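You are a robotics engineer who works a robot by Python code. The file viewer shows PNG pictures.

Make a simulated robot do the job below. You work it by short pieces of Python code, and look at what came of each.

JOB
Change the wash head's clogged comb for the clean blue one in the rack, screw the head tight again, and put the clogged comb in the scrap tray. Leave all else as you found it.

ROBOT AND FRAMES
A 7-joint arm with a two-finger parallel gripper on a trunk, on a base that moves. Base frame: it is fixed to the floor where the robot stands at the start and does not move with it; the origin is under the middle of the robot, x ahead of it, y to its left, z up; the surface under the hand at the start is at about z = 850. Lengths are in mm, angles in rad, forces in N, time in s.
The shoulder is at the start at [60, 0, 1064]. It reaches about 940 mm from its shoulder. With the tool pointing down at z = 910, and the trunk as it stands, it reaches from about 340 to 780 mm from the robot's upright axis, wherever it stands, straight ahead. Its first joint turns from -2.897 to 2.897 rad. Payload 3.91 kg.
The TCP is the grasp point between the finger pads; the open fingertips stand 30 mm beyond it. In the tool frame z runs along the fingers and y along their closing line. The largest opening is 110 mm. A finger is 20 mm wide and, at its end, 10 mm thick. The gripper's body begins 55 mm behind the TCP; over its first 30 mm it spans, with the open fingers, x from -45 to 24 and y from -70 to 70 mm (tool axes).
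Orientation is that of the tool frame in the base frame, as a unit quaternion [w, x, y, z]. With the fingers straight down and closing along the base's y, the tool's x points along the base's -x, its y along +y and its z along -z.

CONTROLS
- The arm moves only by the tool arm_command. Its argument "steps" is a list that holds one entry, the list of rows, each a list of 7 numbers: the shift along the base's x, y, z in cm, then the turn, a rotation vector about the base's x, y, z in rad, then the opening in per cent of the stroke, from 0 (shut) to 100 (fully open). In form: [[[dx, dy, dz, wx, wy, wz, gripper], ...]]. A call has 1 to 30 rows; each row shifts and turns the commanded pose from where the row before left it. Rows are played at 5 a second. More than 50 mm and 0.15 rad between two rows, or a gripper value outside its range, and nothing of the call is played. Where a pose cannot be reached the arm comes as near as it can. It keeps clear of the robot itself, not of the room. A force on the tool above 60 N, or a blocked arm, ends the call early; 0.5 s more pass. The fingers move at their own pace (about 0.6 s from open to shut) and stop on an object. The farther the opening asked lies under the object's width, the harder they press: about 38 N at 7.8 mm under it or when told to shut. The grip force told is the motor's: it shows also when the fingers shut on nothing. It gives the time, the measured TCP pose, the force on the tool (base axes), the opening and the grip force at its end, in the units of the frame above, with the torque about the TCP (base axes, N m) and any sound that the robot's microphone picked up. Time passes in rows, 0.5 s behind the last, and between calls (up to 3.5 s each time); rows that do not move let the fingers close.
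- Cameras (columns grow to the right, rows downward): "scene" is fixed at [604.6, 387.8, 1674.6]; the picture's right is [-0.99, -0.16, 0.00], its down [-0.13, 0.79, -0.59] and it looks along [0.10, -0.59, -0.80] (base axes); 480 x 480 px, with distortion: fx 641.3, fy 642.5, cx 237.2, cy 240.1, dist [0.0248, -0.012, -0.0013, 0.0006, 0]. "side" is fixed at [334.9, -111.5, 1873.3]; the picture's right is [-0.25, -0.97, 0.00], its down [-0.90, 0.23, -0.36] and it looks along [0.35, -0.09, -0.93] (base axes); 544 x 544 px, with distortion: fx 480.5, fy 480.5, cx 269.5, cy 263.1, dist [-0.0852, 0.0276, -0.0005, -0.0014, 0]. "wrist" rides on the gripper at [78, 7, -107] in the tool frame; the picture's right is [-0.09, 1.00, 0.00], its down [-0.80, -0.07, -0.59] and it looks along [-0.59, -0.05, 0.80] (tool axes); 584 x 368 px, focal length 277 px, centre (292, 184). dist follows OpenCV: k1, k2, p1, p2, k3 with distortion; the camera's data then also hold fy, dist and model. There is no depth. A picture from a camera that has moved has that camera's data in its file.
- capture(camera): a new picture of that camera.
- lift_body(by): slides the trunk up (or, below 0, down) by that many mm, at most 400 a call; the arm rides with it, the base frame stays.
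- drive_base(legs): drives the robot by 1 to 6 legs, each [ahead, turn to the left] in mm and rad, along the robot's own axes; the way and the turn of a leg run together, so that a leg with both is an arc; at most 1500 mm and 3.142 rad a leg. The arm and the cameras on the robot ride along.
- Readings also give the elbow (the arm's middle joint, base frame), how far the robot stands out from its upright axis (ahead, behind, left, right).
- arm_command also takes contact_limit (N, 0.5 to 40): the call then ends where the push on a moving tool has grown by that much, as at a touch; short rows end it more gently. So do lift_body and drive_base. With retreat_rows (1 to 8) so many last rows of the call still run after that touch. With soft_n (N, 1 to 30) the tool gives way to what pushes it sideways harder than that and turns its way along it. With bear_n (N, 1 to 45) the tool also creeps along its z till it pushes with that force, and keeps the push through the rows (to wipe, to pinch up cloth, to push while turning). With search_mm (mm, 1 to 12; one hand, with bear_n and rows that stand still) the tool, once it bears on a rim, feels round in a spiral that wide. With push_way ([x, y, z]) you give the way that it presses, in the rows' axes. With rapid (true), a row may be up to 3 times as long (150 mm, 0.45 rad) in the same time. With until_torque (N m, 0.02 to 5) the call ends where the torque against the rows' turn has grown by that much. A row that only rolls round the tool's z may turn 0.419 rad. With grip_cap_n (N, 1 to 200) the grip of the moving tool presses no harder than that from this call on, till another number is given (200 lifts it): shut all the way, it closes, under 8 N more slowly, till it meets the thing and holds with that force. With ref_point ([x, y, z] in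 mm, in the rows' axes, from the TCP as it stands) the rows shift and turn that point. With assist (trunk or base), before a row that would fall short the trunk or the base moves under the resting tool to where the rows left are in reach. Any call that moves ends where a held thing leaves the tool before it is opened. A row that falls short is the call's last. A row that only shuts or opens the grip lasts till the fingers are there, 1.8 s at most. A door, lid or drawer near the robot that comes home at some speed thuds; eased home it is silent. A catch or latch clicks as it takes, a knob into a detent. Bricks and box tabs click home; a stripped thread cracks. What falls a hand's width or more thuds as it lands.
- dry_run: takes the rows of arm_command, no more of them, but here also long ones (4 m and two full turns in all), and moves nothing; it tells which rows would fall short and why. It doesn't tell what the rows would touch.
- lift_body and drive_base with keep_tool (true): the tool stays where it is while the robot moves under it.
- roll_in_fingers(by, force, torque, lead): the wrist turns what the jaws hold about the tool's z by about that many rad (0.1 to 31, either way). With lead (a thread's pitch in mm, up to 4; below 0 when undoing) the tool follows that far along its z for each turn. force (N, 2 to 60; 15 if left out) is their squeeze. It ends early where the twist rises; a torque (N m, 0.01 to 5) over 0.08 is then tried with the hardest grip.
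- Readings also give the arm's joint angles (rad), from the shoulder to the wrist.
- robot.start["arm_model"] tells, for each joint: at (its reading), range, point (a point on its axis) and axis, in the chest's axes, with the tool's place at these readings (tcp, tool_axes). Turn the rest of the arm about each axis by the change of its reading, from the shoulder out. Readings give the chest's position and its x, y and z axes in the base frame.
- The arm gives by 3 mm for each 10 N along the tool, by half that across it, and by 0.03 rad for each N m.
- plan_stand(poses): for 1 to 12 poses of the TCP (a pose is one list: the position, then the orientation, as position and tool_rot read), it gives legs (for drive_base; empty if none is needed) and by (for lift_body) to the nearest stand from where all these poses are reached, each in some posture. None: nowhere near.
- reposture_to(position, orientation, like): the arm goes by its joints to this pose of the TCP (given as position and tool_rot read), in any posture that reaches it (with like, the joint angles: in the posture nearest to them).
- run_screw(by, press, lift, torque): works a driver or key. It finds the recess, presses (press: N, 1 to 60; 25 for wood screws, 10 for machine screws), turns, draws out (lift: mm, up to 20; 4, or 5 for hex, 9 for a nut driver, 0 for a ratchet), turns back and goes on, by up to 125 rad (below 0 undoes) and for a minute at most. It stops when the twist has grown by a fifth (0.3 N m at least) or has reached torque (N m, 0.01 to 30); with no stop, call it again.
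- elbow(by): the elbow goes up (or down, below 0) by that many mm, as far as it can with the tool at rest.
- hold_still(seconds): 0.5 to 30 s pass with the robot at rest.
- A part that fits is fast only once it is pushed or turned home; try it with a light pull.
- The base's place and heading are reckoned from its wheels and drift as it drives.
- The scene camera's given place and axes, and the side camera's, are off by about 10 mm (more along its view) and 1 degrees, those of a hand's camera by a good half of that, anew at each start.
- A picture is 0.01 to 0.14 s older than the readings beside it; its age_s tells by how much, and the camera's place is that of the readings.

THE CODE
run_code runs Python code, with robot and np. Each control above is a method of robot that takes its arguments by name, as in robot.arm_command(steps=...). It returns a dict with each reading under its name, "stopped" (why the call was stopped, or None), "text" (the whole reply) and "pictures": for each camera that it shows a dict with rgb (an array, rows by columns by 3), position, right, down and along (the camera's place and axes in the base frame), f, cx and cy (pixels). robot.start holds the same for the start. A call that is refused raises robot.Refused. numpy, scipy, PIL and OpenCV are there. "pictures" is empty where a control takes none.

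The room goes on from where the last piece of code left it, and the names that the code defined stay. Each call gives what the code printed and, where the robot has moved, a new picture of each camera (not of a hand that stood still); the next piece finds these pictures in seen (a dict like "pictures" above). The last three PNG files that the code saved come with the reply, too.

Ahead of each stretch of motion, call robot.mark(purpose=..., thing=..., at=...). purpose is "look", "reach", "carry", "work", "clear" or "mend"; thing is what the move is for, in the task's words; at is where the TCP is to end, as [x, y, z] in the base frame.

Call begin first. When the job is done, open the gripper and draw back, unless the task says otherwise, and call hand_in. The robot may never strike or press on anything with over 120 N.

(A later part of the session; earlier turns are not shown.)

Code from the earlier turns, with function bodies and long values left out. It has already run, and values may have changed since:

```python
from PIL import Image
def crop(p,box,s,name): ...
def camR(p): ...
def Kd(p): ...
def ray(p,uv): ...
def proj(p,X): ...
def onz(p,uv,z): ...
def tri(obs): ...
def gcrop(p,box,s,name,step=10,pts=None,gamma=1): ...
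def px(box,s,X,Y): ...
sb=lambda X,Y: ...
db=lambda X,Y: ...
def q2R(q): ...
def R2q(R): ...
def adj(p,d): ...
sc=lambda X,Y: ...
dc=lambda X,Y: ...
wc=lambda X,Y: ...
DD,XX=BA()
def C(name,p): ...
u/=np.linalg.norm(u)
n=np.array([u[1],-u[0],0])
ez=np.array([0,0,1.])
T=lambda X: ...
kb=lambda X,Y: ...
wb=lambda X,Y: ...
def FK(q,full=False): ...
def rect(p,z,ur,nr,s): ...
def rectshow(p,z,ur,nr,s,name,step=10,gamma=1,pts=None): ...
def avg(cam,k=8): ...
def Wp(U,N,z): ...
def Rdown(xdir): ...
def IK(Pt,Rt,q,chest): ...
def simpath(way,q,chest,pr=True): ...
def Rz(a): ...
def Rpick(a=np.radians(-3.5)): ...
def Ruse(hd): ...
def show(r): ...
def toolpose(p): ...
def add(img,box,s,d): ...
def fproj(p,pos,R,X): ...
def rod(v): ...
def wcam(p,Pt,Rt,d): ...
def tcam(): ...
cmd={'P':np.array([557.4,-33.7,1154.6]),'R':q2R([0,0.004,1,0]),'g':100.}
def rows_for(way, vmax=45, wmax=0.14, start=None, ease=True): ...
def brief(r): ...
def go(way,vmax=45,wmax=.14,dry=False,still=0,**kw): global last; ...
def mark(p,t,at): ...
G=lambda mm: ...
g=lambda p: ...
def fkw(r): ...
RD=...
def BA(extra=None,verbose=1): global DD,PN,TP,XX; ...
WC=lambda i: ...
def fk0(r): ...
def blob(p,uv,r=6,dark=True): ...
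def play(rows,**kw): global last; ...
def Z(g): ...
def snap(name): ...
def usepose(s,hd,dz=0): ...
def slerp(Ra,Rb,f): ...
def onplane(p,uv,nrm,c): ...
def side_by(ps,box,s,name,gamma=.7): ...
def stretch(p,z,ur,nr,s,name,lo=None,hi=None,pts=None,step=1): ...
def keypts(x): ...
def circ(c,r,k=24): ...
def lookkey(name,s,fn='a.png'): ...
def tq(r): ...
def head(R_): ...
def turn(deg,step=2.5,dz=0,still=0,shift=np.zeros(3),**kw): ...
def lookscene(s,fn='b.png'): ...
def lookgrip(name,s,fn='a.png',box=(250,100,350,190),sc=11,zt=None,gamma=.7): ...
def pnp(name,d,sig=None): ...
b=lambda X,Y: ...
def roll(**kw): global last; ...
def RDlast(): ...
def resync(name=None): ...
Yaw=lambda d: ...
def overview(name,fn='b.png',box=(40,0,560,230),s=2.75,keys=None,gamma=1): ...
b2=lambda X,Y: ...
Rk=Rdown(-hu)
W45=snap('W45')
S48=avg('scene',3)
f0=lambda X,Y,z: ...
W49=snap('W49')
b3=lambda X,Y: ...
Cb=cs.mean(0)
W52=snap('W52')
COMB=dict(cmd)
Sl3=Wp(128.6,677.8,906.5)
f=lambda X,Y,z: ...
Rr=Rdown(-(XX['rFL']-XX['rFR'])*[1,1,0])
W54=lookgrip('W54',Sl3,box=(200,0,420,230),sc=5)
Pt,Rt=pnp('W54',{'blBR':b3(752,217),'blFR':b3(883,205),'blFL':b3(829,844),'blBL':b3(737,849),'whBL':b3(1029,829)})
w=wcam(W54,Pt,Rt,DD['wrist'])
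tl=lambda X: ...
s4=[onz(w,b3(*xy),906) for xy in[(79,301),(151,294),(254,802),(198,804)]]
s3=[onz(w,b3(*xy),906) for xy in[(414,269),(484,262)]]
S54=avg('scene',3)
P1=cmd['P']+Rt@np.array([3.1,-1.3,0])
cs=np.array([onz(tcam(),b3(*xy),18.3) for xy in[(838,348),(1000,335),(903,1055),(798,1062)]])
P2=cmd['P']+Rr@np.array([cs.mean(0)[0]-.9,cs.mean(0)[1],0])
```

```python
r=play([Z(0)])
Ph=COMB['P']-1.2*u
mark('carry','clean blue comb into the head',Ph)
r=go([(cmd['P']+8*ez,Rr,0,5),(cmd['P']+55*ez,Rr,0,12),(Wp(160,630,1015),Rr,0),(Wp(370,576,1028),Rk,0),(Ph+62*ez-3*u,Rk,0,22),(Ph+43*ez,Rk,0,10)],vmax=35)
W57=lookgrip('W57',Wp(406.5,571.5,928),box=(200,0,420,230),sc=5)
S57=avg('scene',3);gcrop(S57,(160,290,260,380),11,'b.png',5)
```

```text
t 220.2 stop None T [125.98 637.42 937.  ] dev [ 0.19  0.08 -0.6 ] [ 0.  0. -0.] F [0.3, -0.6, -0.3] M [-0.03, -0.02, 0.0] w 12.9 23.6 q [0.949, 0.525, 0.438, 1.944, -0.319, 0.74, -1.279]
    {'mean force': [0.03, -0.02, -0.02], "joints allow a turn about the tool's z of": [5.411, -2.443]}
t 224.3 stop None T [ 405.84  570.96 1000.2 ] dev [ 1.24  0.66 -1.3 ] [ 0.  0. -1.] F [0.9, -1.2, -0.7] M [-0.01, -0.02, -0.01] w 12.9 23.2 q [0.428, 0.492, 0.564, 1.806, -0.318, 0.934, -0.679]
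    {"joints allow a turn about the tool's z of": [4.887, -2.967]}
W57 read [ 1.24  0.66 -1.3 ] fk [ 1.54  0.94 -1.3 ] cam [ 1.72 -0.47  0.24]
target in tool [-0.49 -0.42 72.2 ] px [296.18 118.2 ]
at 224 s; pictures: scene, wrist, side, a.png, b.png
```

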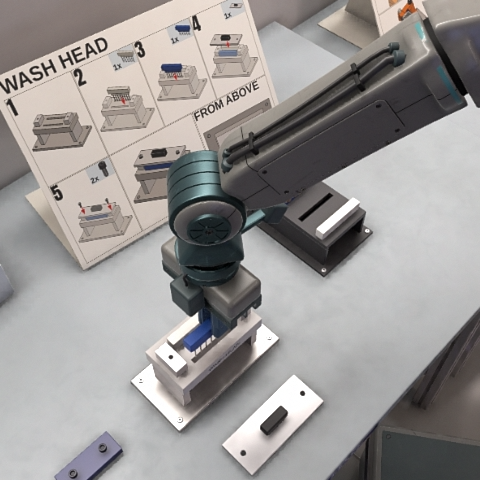

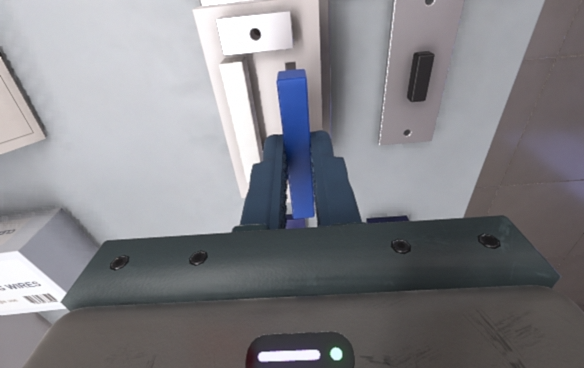

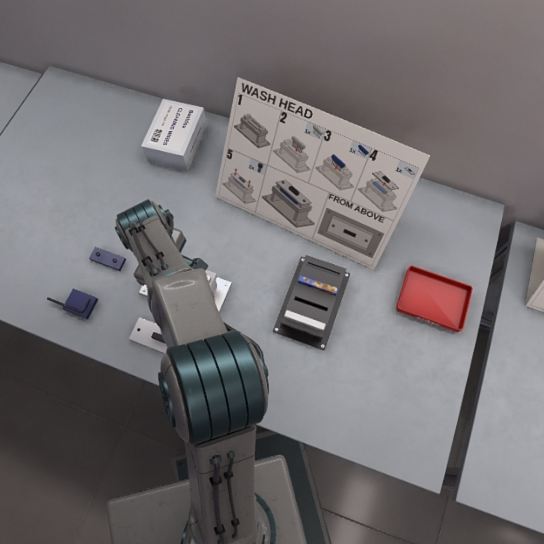

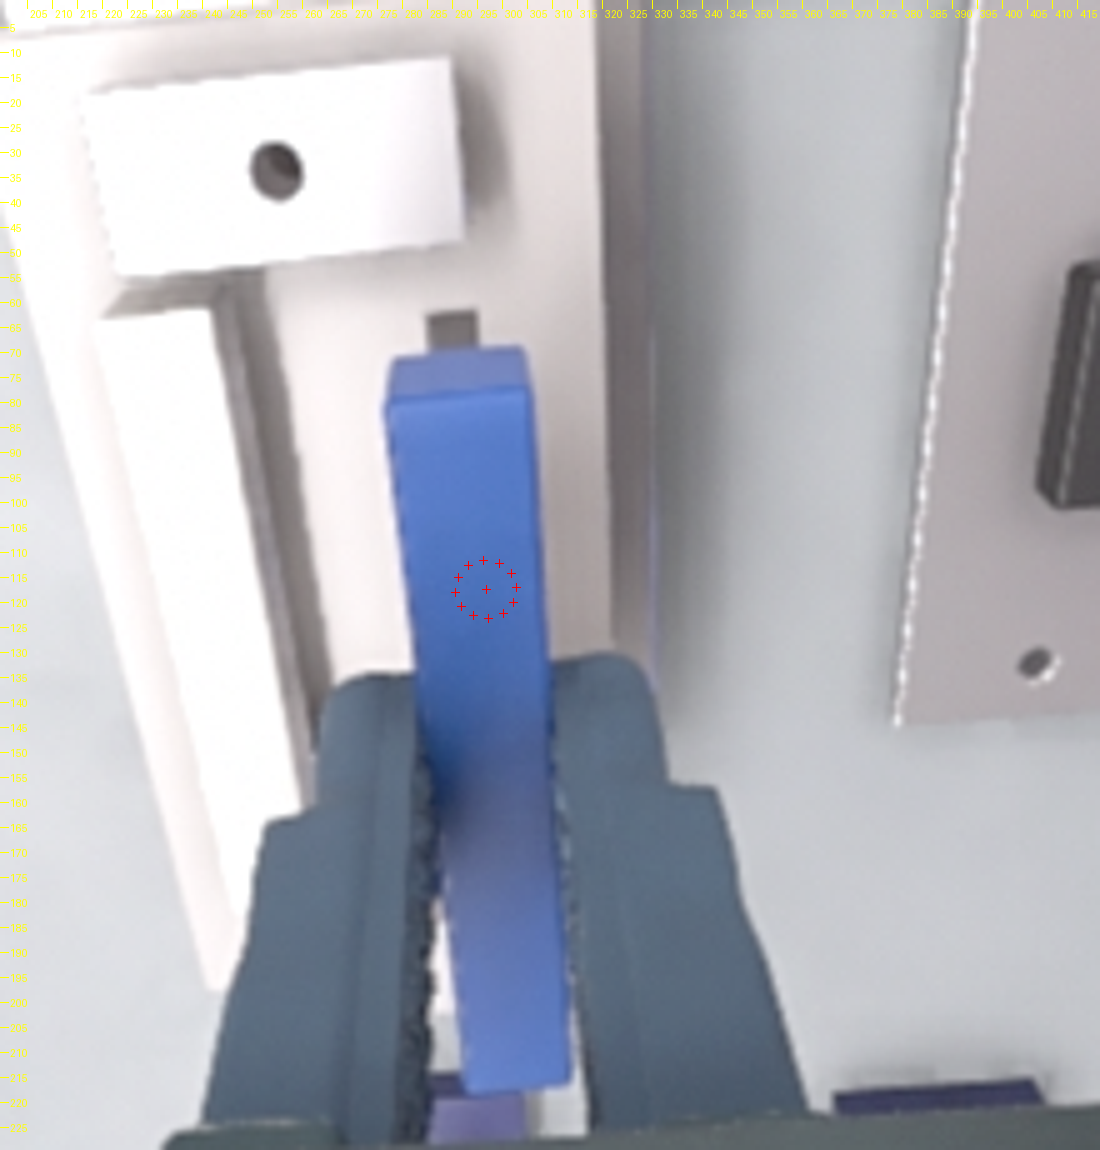

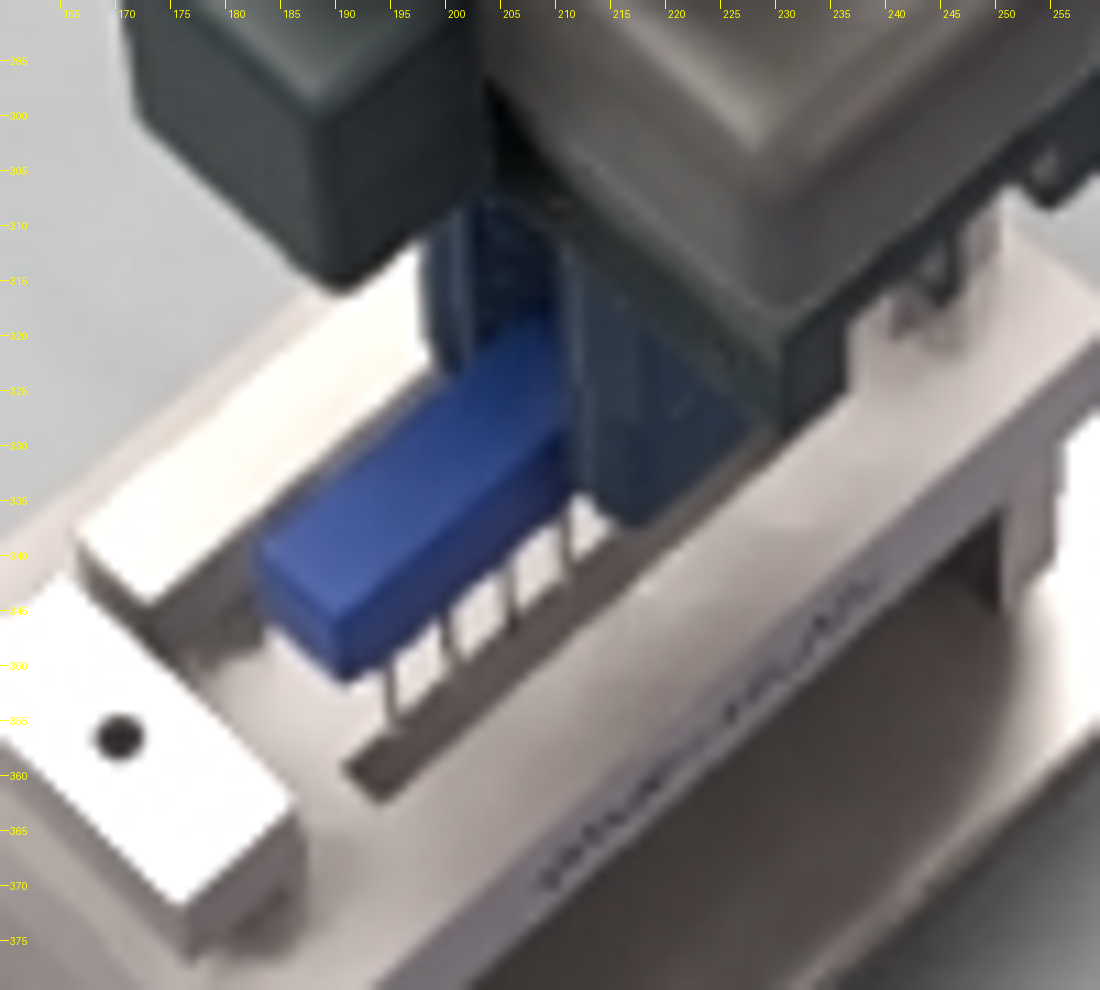

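```python
Pt,Rt=pnp('W57',{'tR':b3(277,171),'pRo_f':b3(453,56),'pRi_f':b3(466,243),'pRi_b':b3(115,277),'wRf':b3(211,309)})
w=wcam(W57,Pt,Rt,DD['wrist'])
s3=[onz(w,b3(*xy),928) for xy in[(426,314),(477,309)]];print([T(x) for x in s3],[tl(x) for x in s3]);print('old centre',tl(Cb))
cs=np.array([onz(tcam(),b3(*xy),18.0) for xy in[(383,400),(534,388),(571,1085),(464,1091)]]);print(cs,cs.mean(0))
```

```text
pnp [-0.45 -0.45  1.  ] [-0.26 -0.05  1.2 ] res [-0.2 -0.1 -0.1 -0.2  0.4 -0.2  0.2  0.3 -0.3  0.3]
[array([369.37, 575.1 , 928.  ]), array([369.38, 568.78, 928.  ])] [array([36.16, -4.61, 73.19]), array([36.18,  1.72, 73.2 ])]
old centre [-0.95 -1.48 59.7 ]
[[ 41.79  -6.75  18.  ]
 [ 41.64   6.73  18.  ]
 [-43.12   6.48  18.  ]
 [-42.95  -6.95  18.  ]] [-0.66 -0.12 18.  ]
at 224 s; pictures: none, as the robot has not moved
```

```python
P1=cmd['P']+Rt@np.array([-.3,-1.2,0])
r=go([(P1-1.5*ez,Rk,0,2),(P1-10*ez,Rk,0,2.5),(P1-37*ez,Rk,0,5),(P1-44*ez,Rk,0,2)],contact_limit=2.5)
W58=lookgrip('W58',Cb,box=(180,0,400,230),sc=5)
```

```text
t 227.1 stop stopped in row 12: the force on the tool changed by as much as was asked; the commanded pose now lies on the row's line, as far along as the tool got T [406.35 571.33 968.7 ] dev [0. 0. 0.] [0. 0. 0.] F [-0.2, 0.4, -0.3] M [0.03, 0.02, -0.02] w 12.9 23.9 q [0.405, 0.539, 0.536, 1.833, -0.351, 0.864, -0.654]
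    {"joints allow a turn about the tool's z of": [4.887, -2.967], 'stopped in row 12': "the force on the tool changed by as much as was asked; the commanded pose now lies on the row's line, as far along as the tool got"}
W58 read [0. 0. 0.] fk [ 0.19  0.38 -0.03] cam [ 0.1  -0.19  2.19]
target in tool [-0.03 -0.61 27.19] px [296.83 150.01]
at 227 s; pictures: scene, wrist, side, a.png
```

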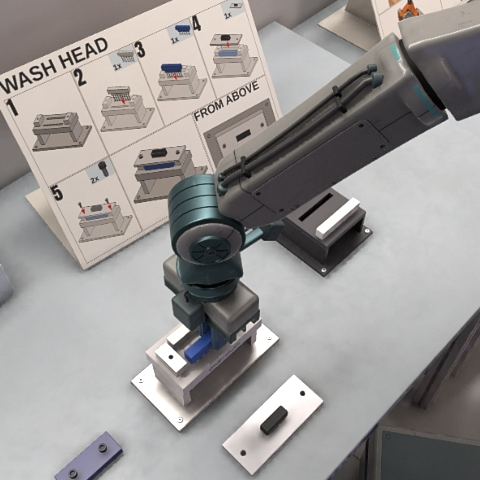

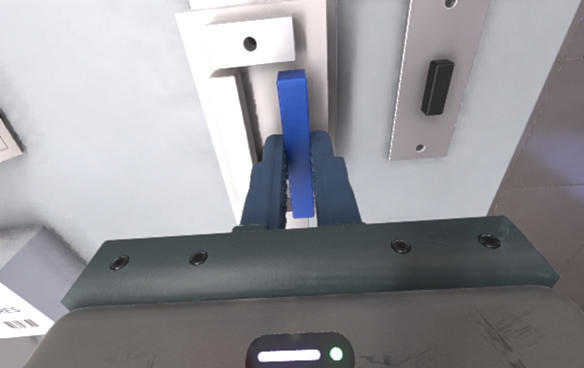

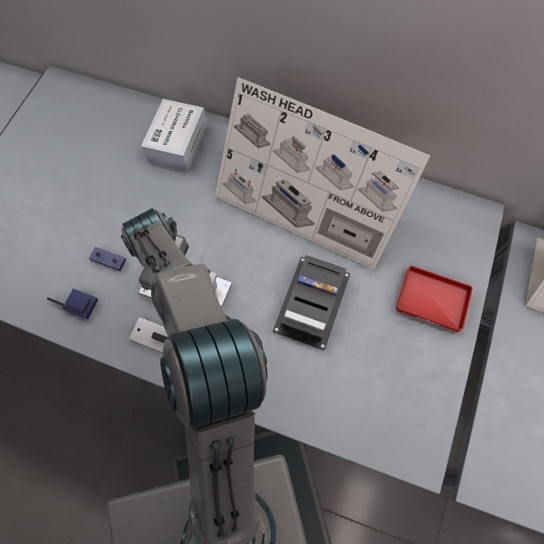

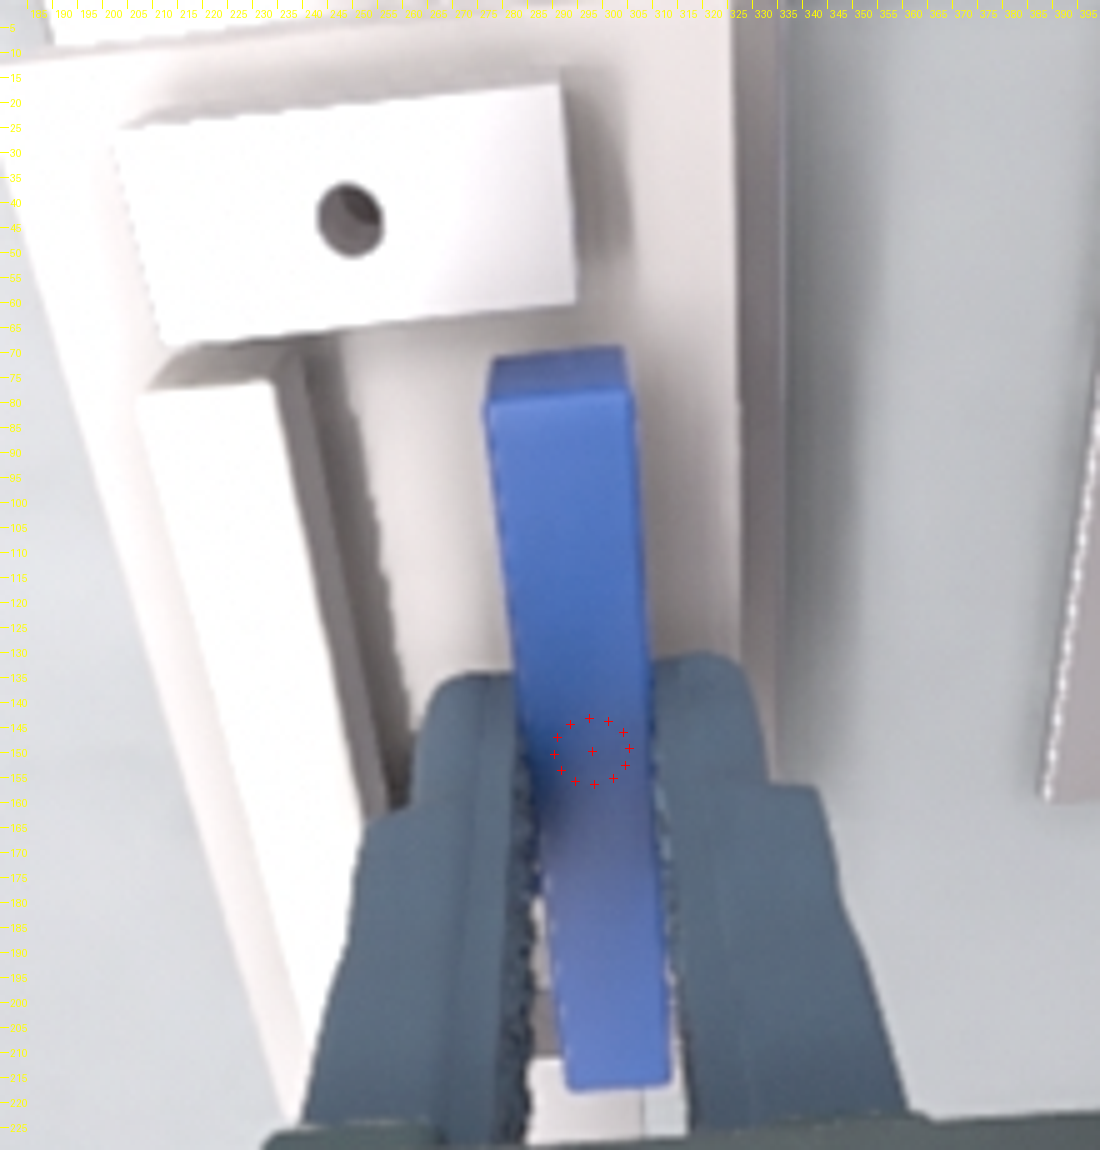

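```python
b4=lambda X,Y:px((180,0),5,X,Y)
Pt,Rt=pnp('W58',{'tR':b4(351,219),'pRo_f':b4(561,82),'pRi_f':b4(578,302),'pRi_b':b4(162,348),'wRf':b4(274,382)})
print('old centre',tl(Cb),'slot end',tl(Wp(369.4,571.94,928)),np.degrees(np.arctan2(Rt[1,0],Rt[0,0])),Rt[:,2]*1000)
S58=avg('scene',3);gcrop(S58,(160,300,260,390),11,'b.png',5,gamma=.7)
```

```text
pnp [-0.52  0.24  1.86] [-0.35  0.18 -0.94] res [-0.2  0.2  0.2 -0.   0.4  0.2 -0.2 -0.4 -0.2  0.1]
old centre [-0.56 -0.36 29.05] slot end [36.54 -0.39 42.53] -125.86506844315007 [    0.38     0.16 -1000.  ]
at 227 s; pictures: b.png
```

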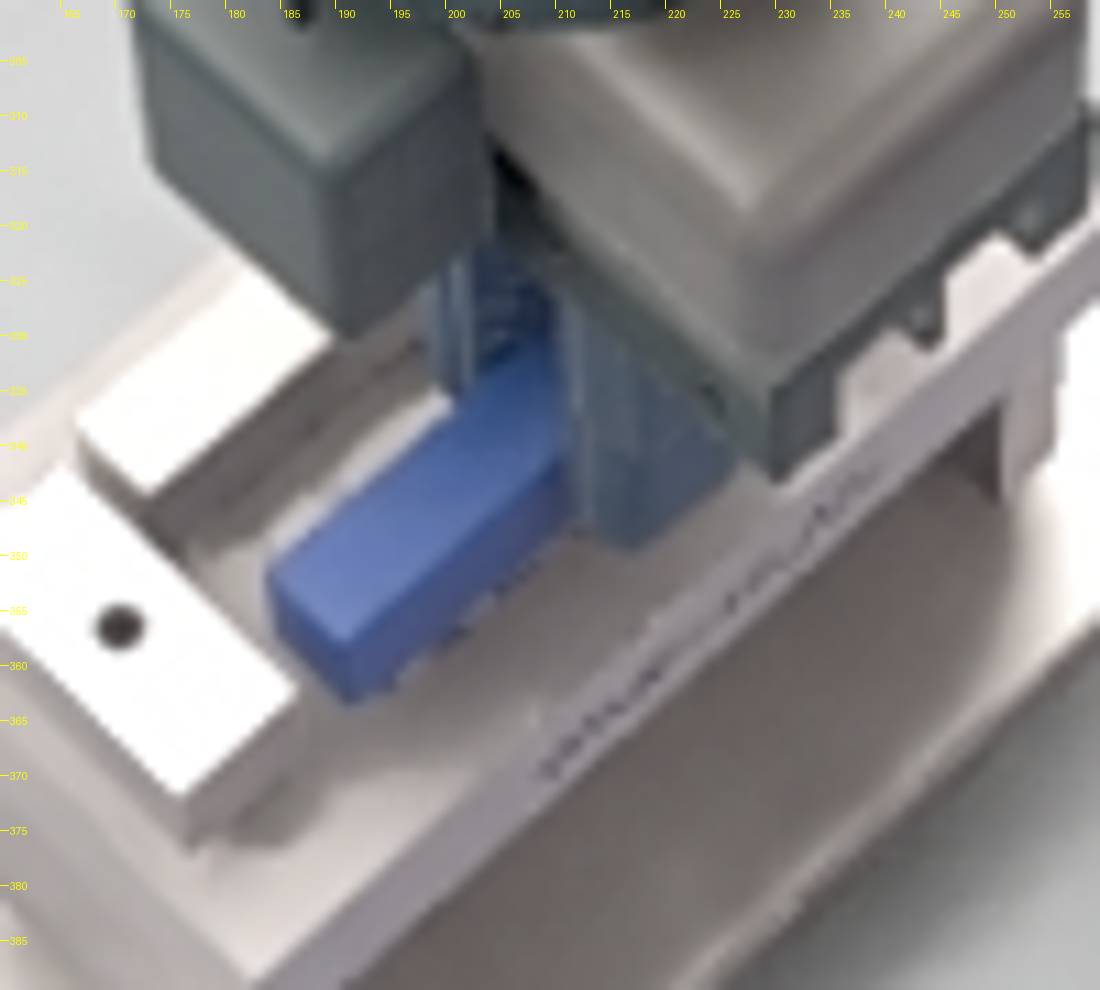

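```python
cmd['R']=Rk;cmd['P']=np.r_[P1[:2],cmd['P'][2]]
P1=cmd['P']+Rt@np.array([0,-.25,0])
r=go([(P1-1*ez,Rk,0,1),(P1-12*ez,Rk,0,1.6)],contact_limit=4)
W59=lookgrip('W59',Cb,box=(180,0,400,230),sc=5)
side_by([W52,W59],(190,0,350,230),4,'b.png',gamma=1)
```

```text
t 229.2 stop None T [406.06 571.78 957.8 ] dev [1.17 0.04 1.1 ] [-2. -1. -1.] F [-1.0, -0.2, -1.2] M [0.03, -0.03, -0.03] w 12.9 23.2 q [0.396, 0.557, 0.524, 1.841, -0.363, 0.841, -0.646]
    {"joints allow a turn about the tool's z of": [4.887, -2.967]}
W59 read [1.17 0.04 1.1 ] fk [1.17 0.08 0.43] cam [ 1.43 -0.44  0.33]
target in tool [-0.44 -0.33 15.97] px [297.73 161.19]
at 229 s; pictures: scene, wrist, side, a.png, b.png
```

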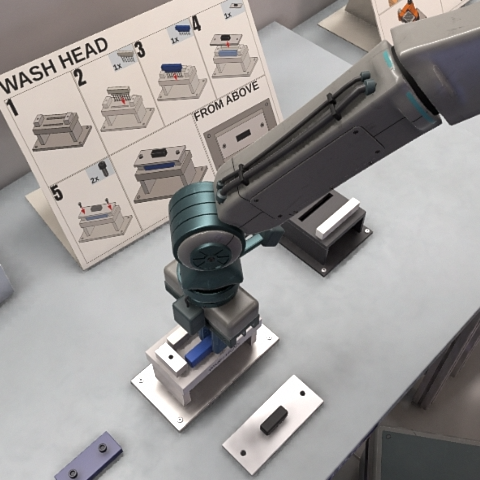

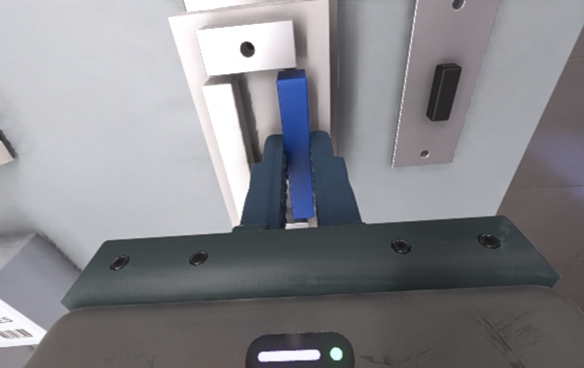

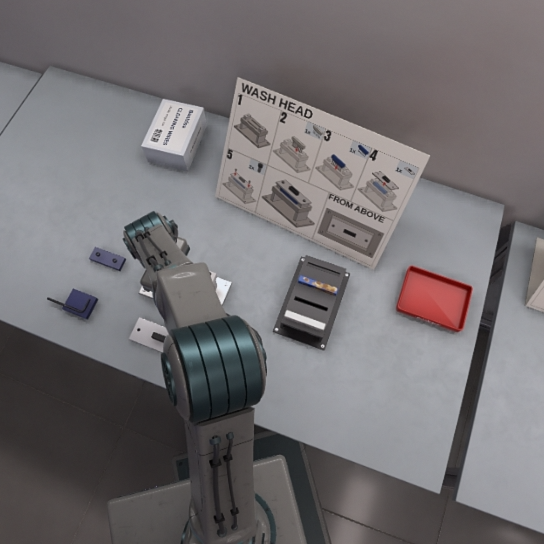

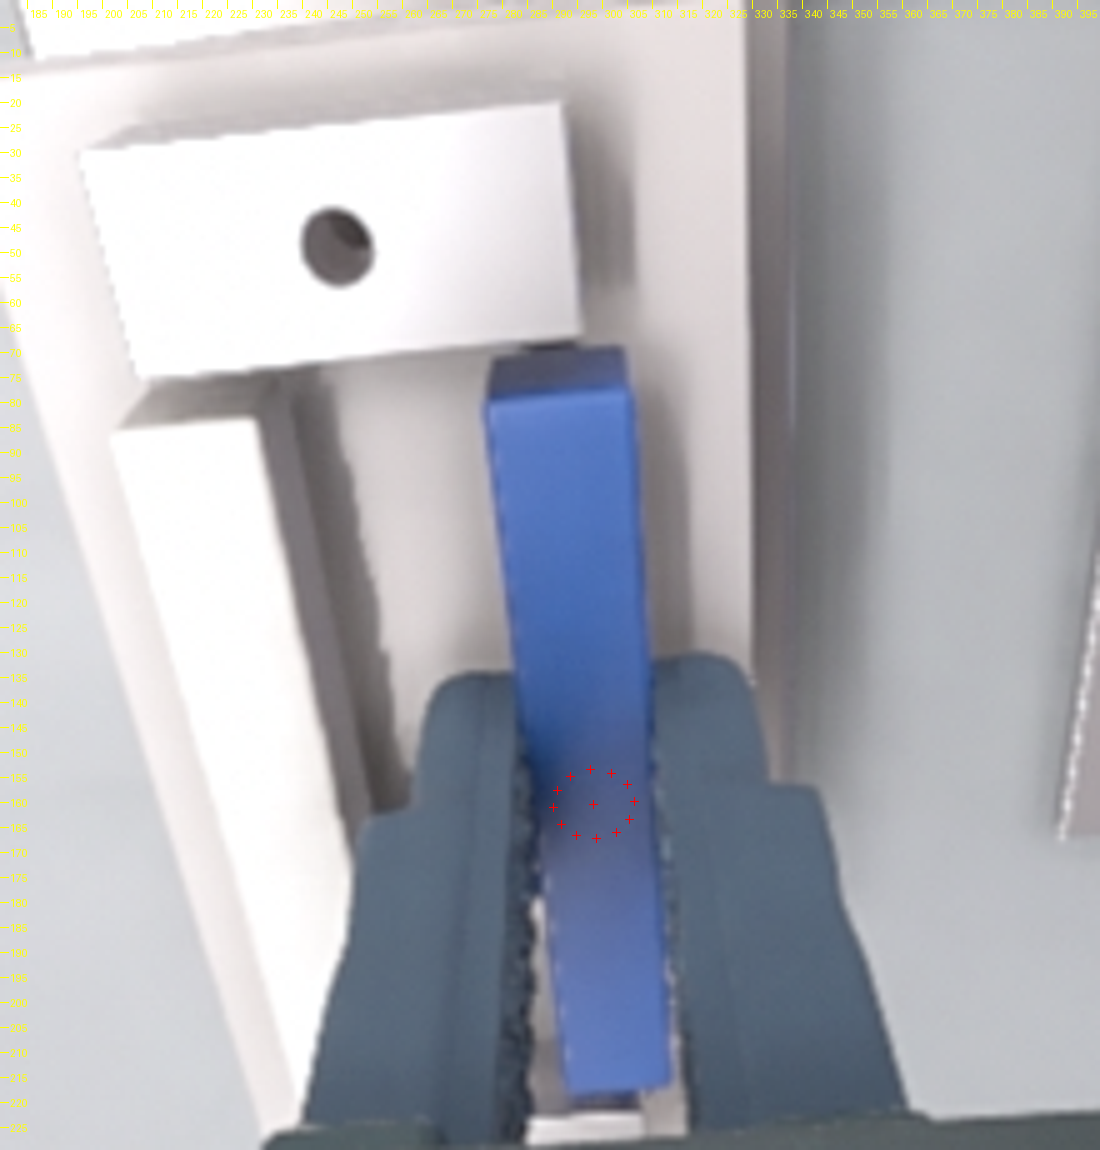

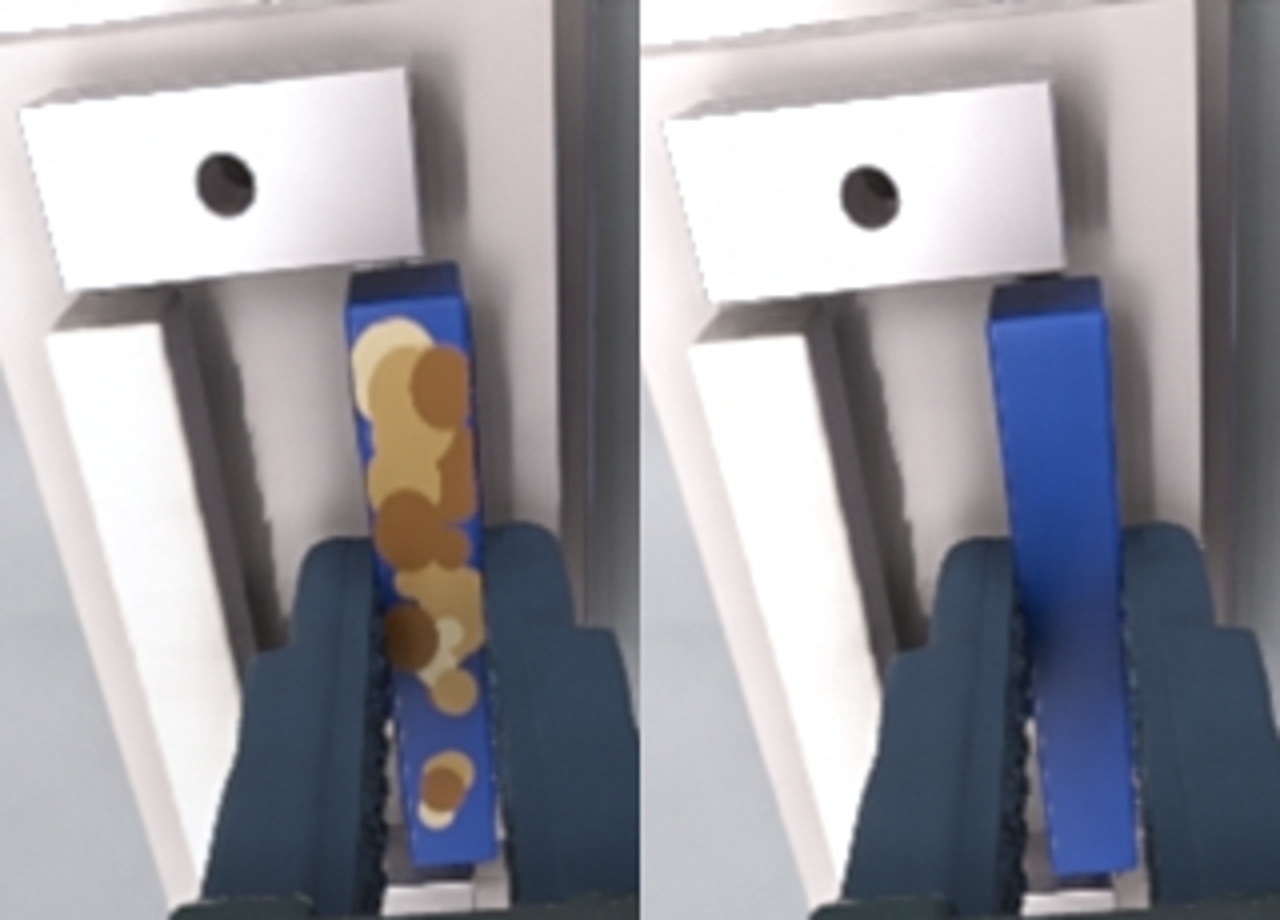

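```python
r=go([(cmd['P']-1.5*ez,Rk,0,.8)],still=2)
mark('clear','clean blue comb',cmd['P']+20*ez)
r=play([Z(G(21))]);W60=snap('W60')
Pc=Wp(405.3,461.8,886.7)
mark('reach','cover by its knob',Pc)
r=go([(cmd['P']+20*ez,Rk,G(21),12),(Wp(406,545,990),Rk,G(24)),(Wp(406,490,975),Rk,G(24)),(Pc+45*ez+2*n,Rk,G(24)),(Pc+16*ez,Rk,G(24),20),(Pc,Rk,G(21),8)],vmax=38)
W61=snap('W61')
side_by([W60,W49,W61],(190,0,370,230),2.8,'a.png',gamma=1)
S61=avg('scene',3);side_by([S48,S61],(140,280,250,390),6,'b.png',gamma=1)
```

```text
t 230.1 stop None T [405.98 571.84 957.6 ] dev [1.09 0.09 2.4 ] [-2. -1. -1.] F [-0.1, -1.5, 2.6] M [-0.02, -0.02, 0.01] w 12.9 23.3 q [0.396, 0.557, 0.524, 1.841, -0.363, 0.841, -0.646]
    {'mean force': [-0.1, -0.21, 2.8], "joints allow a turn about the tool's z of": [4.887, -2.967]}
t 230.7 stop None T [405.91 572.26 956.5 ] dev [1.02 0.51 1.3 ] [-2. -1. -1.] F [-0.2, 0.2, 0.9] M [0.0, 0.02, -0.02] w 21.1 0.1 q [0.396, 0.559, 0.524, 1.841, -0.363, 0.838, -0.644]
    {'mean force': [0.18, -0.09, 1.06], "joints allow a turn about the tool's z of": [4.887, -2.967]}
W60 read [1.02 0.51 1.3 ] fk [1.62 0.24 1.02] cam [2.02 0.16 1.95]
t 233.1 stop None T [407.79 460.09 887.9 ] dev [ 2.49 -1.71  1.2 ] [ 0.  0. -3.] F [-0.3, 0.0, 0.0] M [-0.02, 0.01, 0.0] w 21.1 0.1 q [0.216, 0.529, 0.454, 2.166, -0.447, 0.538, -0.38]
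    {"joints allow a turn about the tool's z of": [4.887, -3.316]}
W61 read [ 2.49 -1.71  1.2 ] fk [ 2.43 -1.21  0.04] cam [ 3.19 -1.81  0.92]
at 233 s; pictures: scene, wrist, side, a.png, b.png
```

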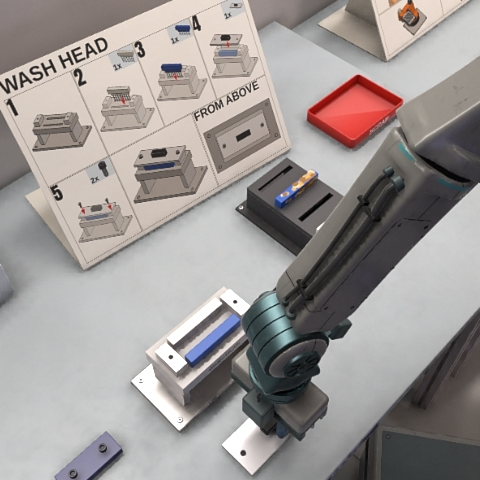

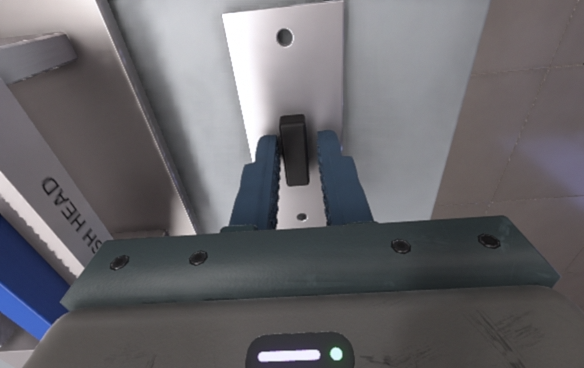

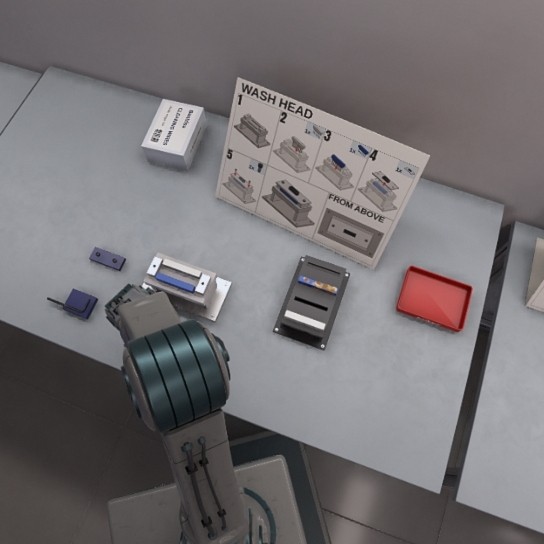

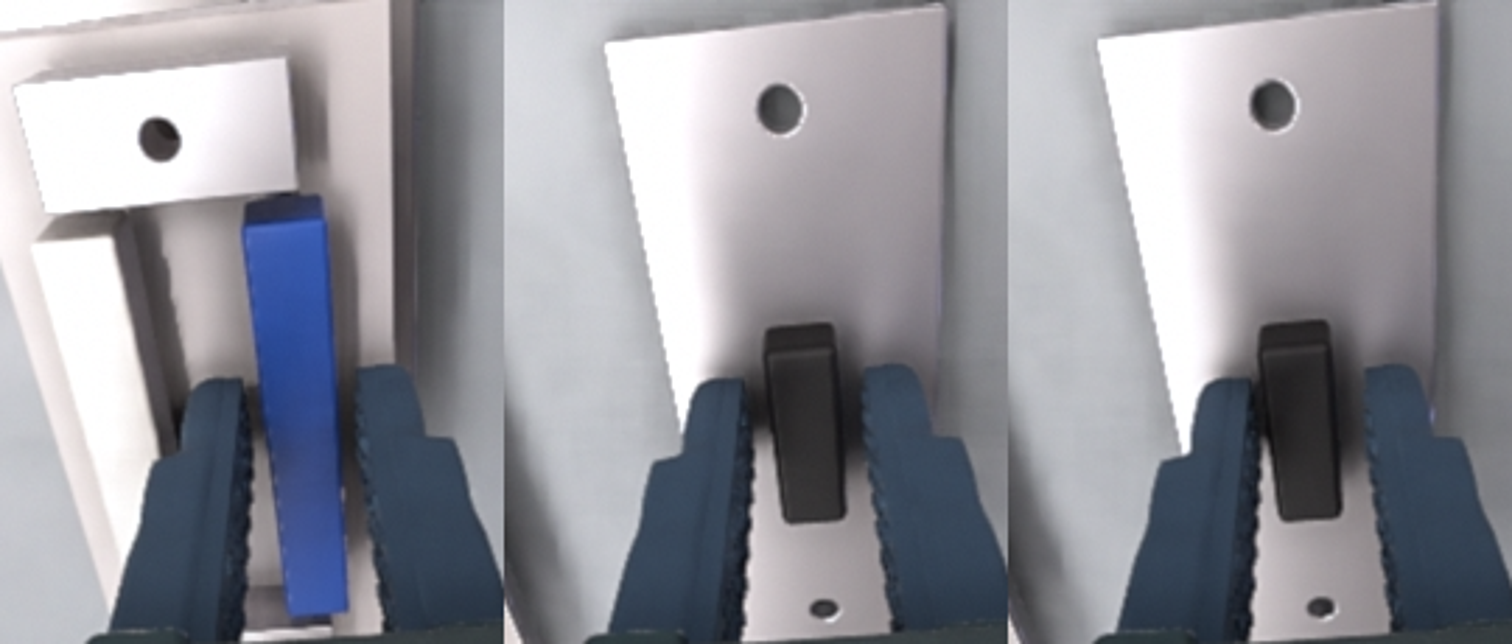

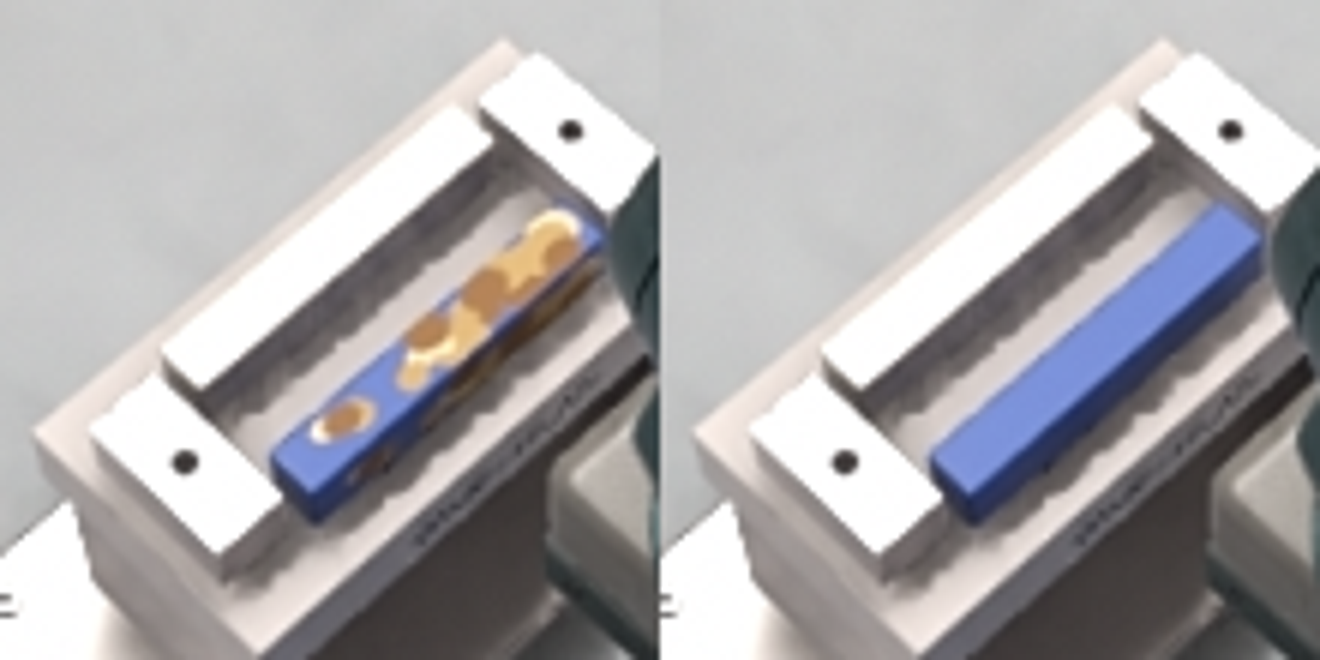

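```python
r=play([Z(0)])
Pcv=Wp(405.8,587.6,978.8)
mark('carry','cover onto the head',Pcv)
r=go([(cmd['P']+12*ez,Rk,0,12),(Wp(406,470,950),Rk,0),(Wp(406,505,992),Rk,0),(Wp(406,570,998),Rk,0),(Pcv+10*ez,Rk,0,15),(Pcv+3*ez,Rk,0,5)],vmax=30)
def lookcover(name):
    p=snap(name);w=wcam(p,*RD[name],DD['wrist'])
    gcrop(p,(200,0,380,80),8,'a.png',5,gamma=1.3)
    a=[(255*(q['rgb'][y0:y0+30,x0:x0+30]/255.)**.8).astype(np.uint8) for q in(W45,p) for x0,y0 in((272,23),(289,202))]
    Image.fromarray(np.vstack([np.hstack(a[:2]),np.hstack(a[2:])])).resize((900,900),Image.BICUBIC).save('b.png');return p
W62=lookcover('W62')
gcrop(W45,(200,0,380,80),8,'c.png',5,gamma=1.3)
```

```text
t 233.9 stop None T [407.9 459.9 887.7] dev [ 2.6 -1.9  1. ] [ 0.  0. -3.] F [-1.5, -0.3, 0.0] M [-0.01, 0.0, 0.02] w 13.3 24.8 q [0.216, 0.531, 0.452, 2.166, -0.447, 0.538, -0.379]
    {'mean force': [0.07, 0.21, 0.18], "joints allow a turn about the tool's z of": [4.887, -3.316]}
t 236.5 stop None T [404.69 586.9  982.  ] dev [-1.11 -0.7   0.2 ] [ 0.  0. -3.] F [-0.8, 0.0, -0.5] M [-0.01, 0.0, 0.0] w 13.3 24.4 q [0.422, 0.546, 0.543, 1.775, -0.346, 0.918, -0.682]
    {"joints allow a turn about the tool's z of": [4.887, -2.967]}
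W62 read [-1.11 -0.7   0.2 ] fk [-0.85 -0.15  0.6 ] cam [-0.57 -1.59  2.96]
at 237 s; pictures: scene, wrist, side, a.png, b.png, c.png
```

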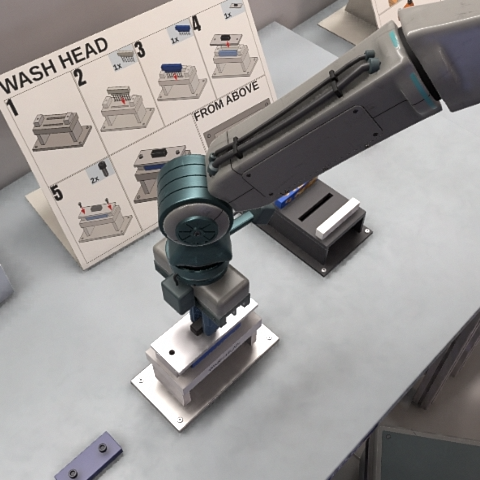

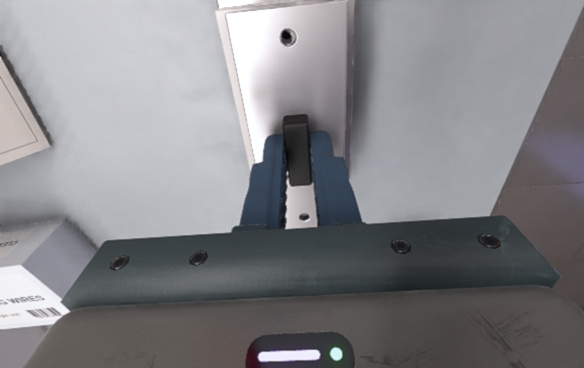

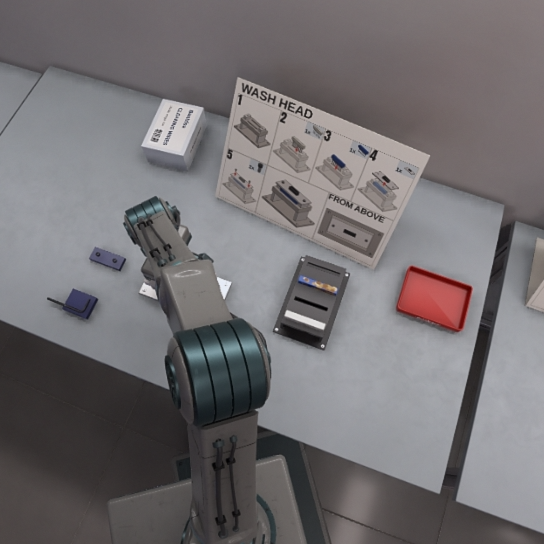

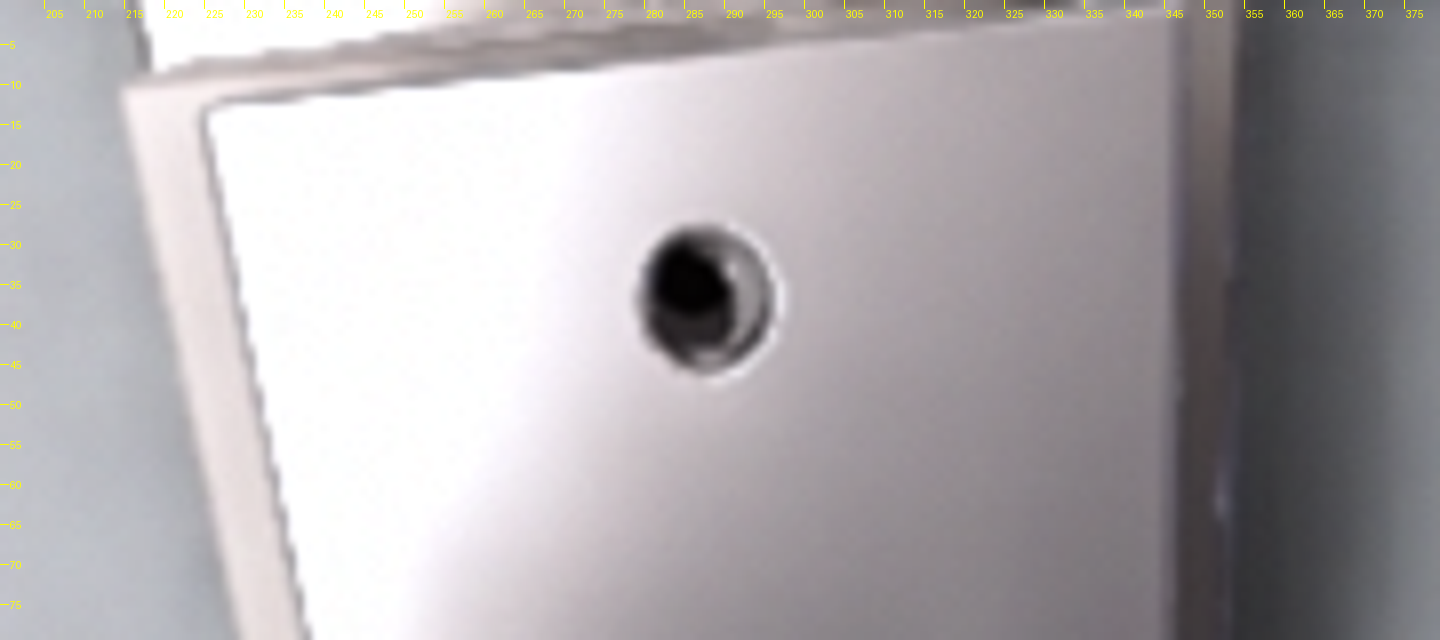

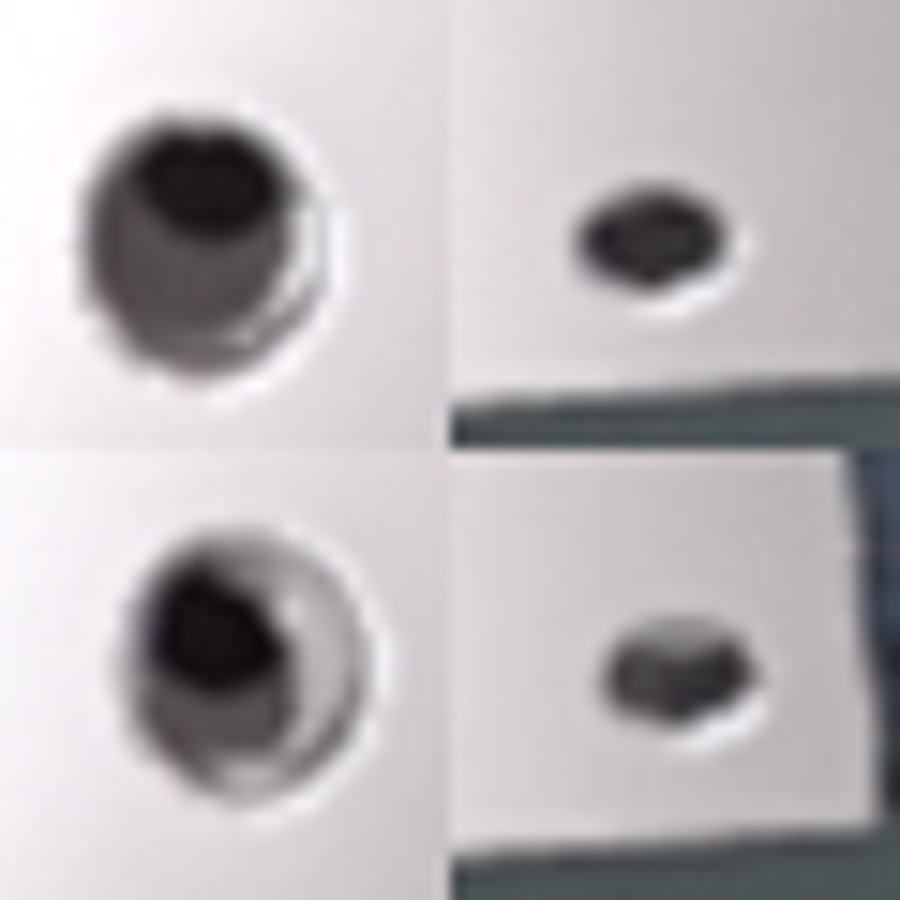

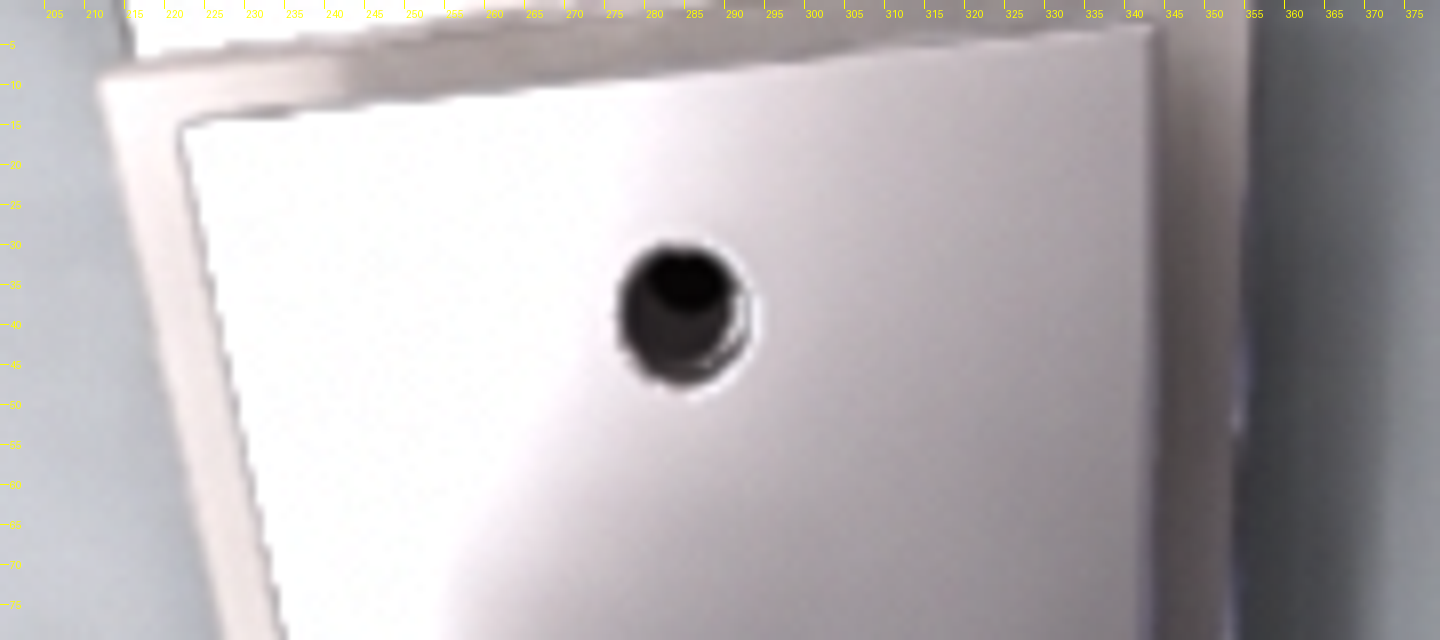

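```python
b5=lambda X,Y:px((200,0),8,X,Y)
c1=onz(tcam(),b5(711,302),31.8);t1=onz(tcam(),b5(682,292),40);c2=onz(tcam(),px((289,202),15,685-450,680-450),31.8);print(c1,t1,t1-c1,c2)
Pt,Rt=RD['W62'];print(tl(XX['tR']),tl(XX['tL']))
print('ref',onz(tcam(),b5(687,319),31.3)-onz(tcam(),b5(679,303),36.3))
e=t1-c1
r=go([(cmd['P']+Rk@np.array([e[0]*.8,e[1]*.8,2.0]),Rk,0,1.5)])
W63=lookcover('W63')
```

```text
[55.98 -0.01 31.8 ] [55.43 -1.89 40.  ] [-0.55 -1.88  8.2 ] [-55.95   0.21  31.8 ]
[54.46 -2.21 40.26] [-57.74  -1.75  40.13]
ref [-0.1   0.55 -5.  ]
t 237.3 stop None T [406.67 589.16 979.9 ] dev [0.44 0.06 0.1 ] [ 1.  3. -3.] F [0.1, -1.4, -2.0] M [-0.01, 0.0, -0.01] w 13.3 24.4 q [0.417, 0.557, 0.539, 1.766, -0.349, 0.916, -0.679]
    {"joints allow a turn about the tool's z of": [4.887, -2.967]}
W63 read [0.44 0.06 0.1 ] fk [ 0.64  0.86 -0.39] cam [ 2.26 -0.47  1.28]
at 237 s; pictures: scene, wrist, side, a.png, b.png
```

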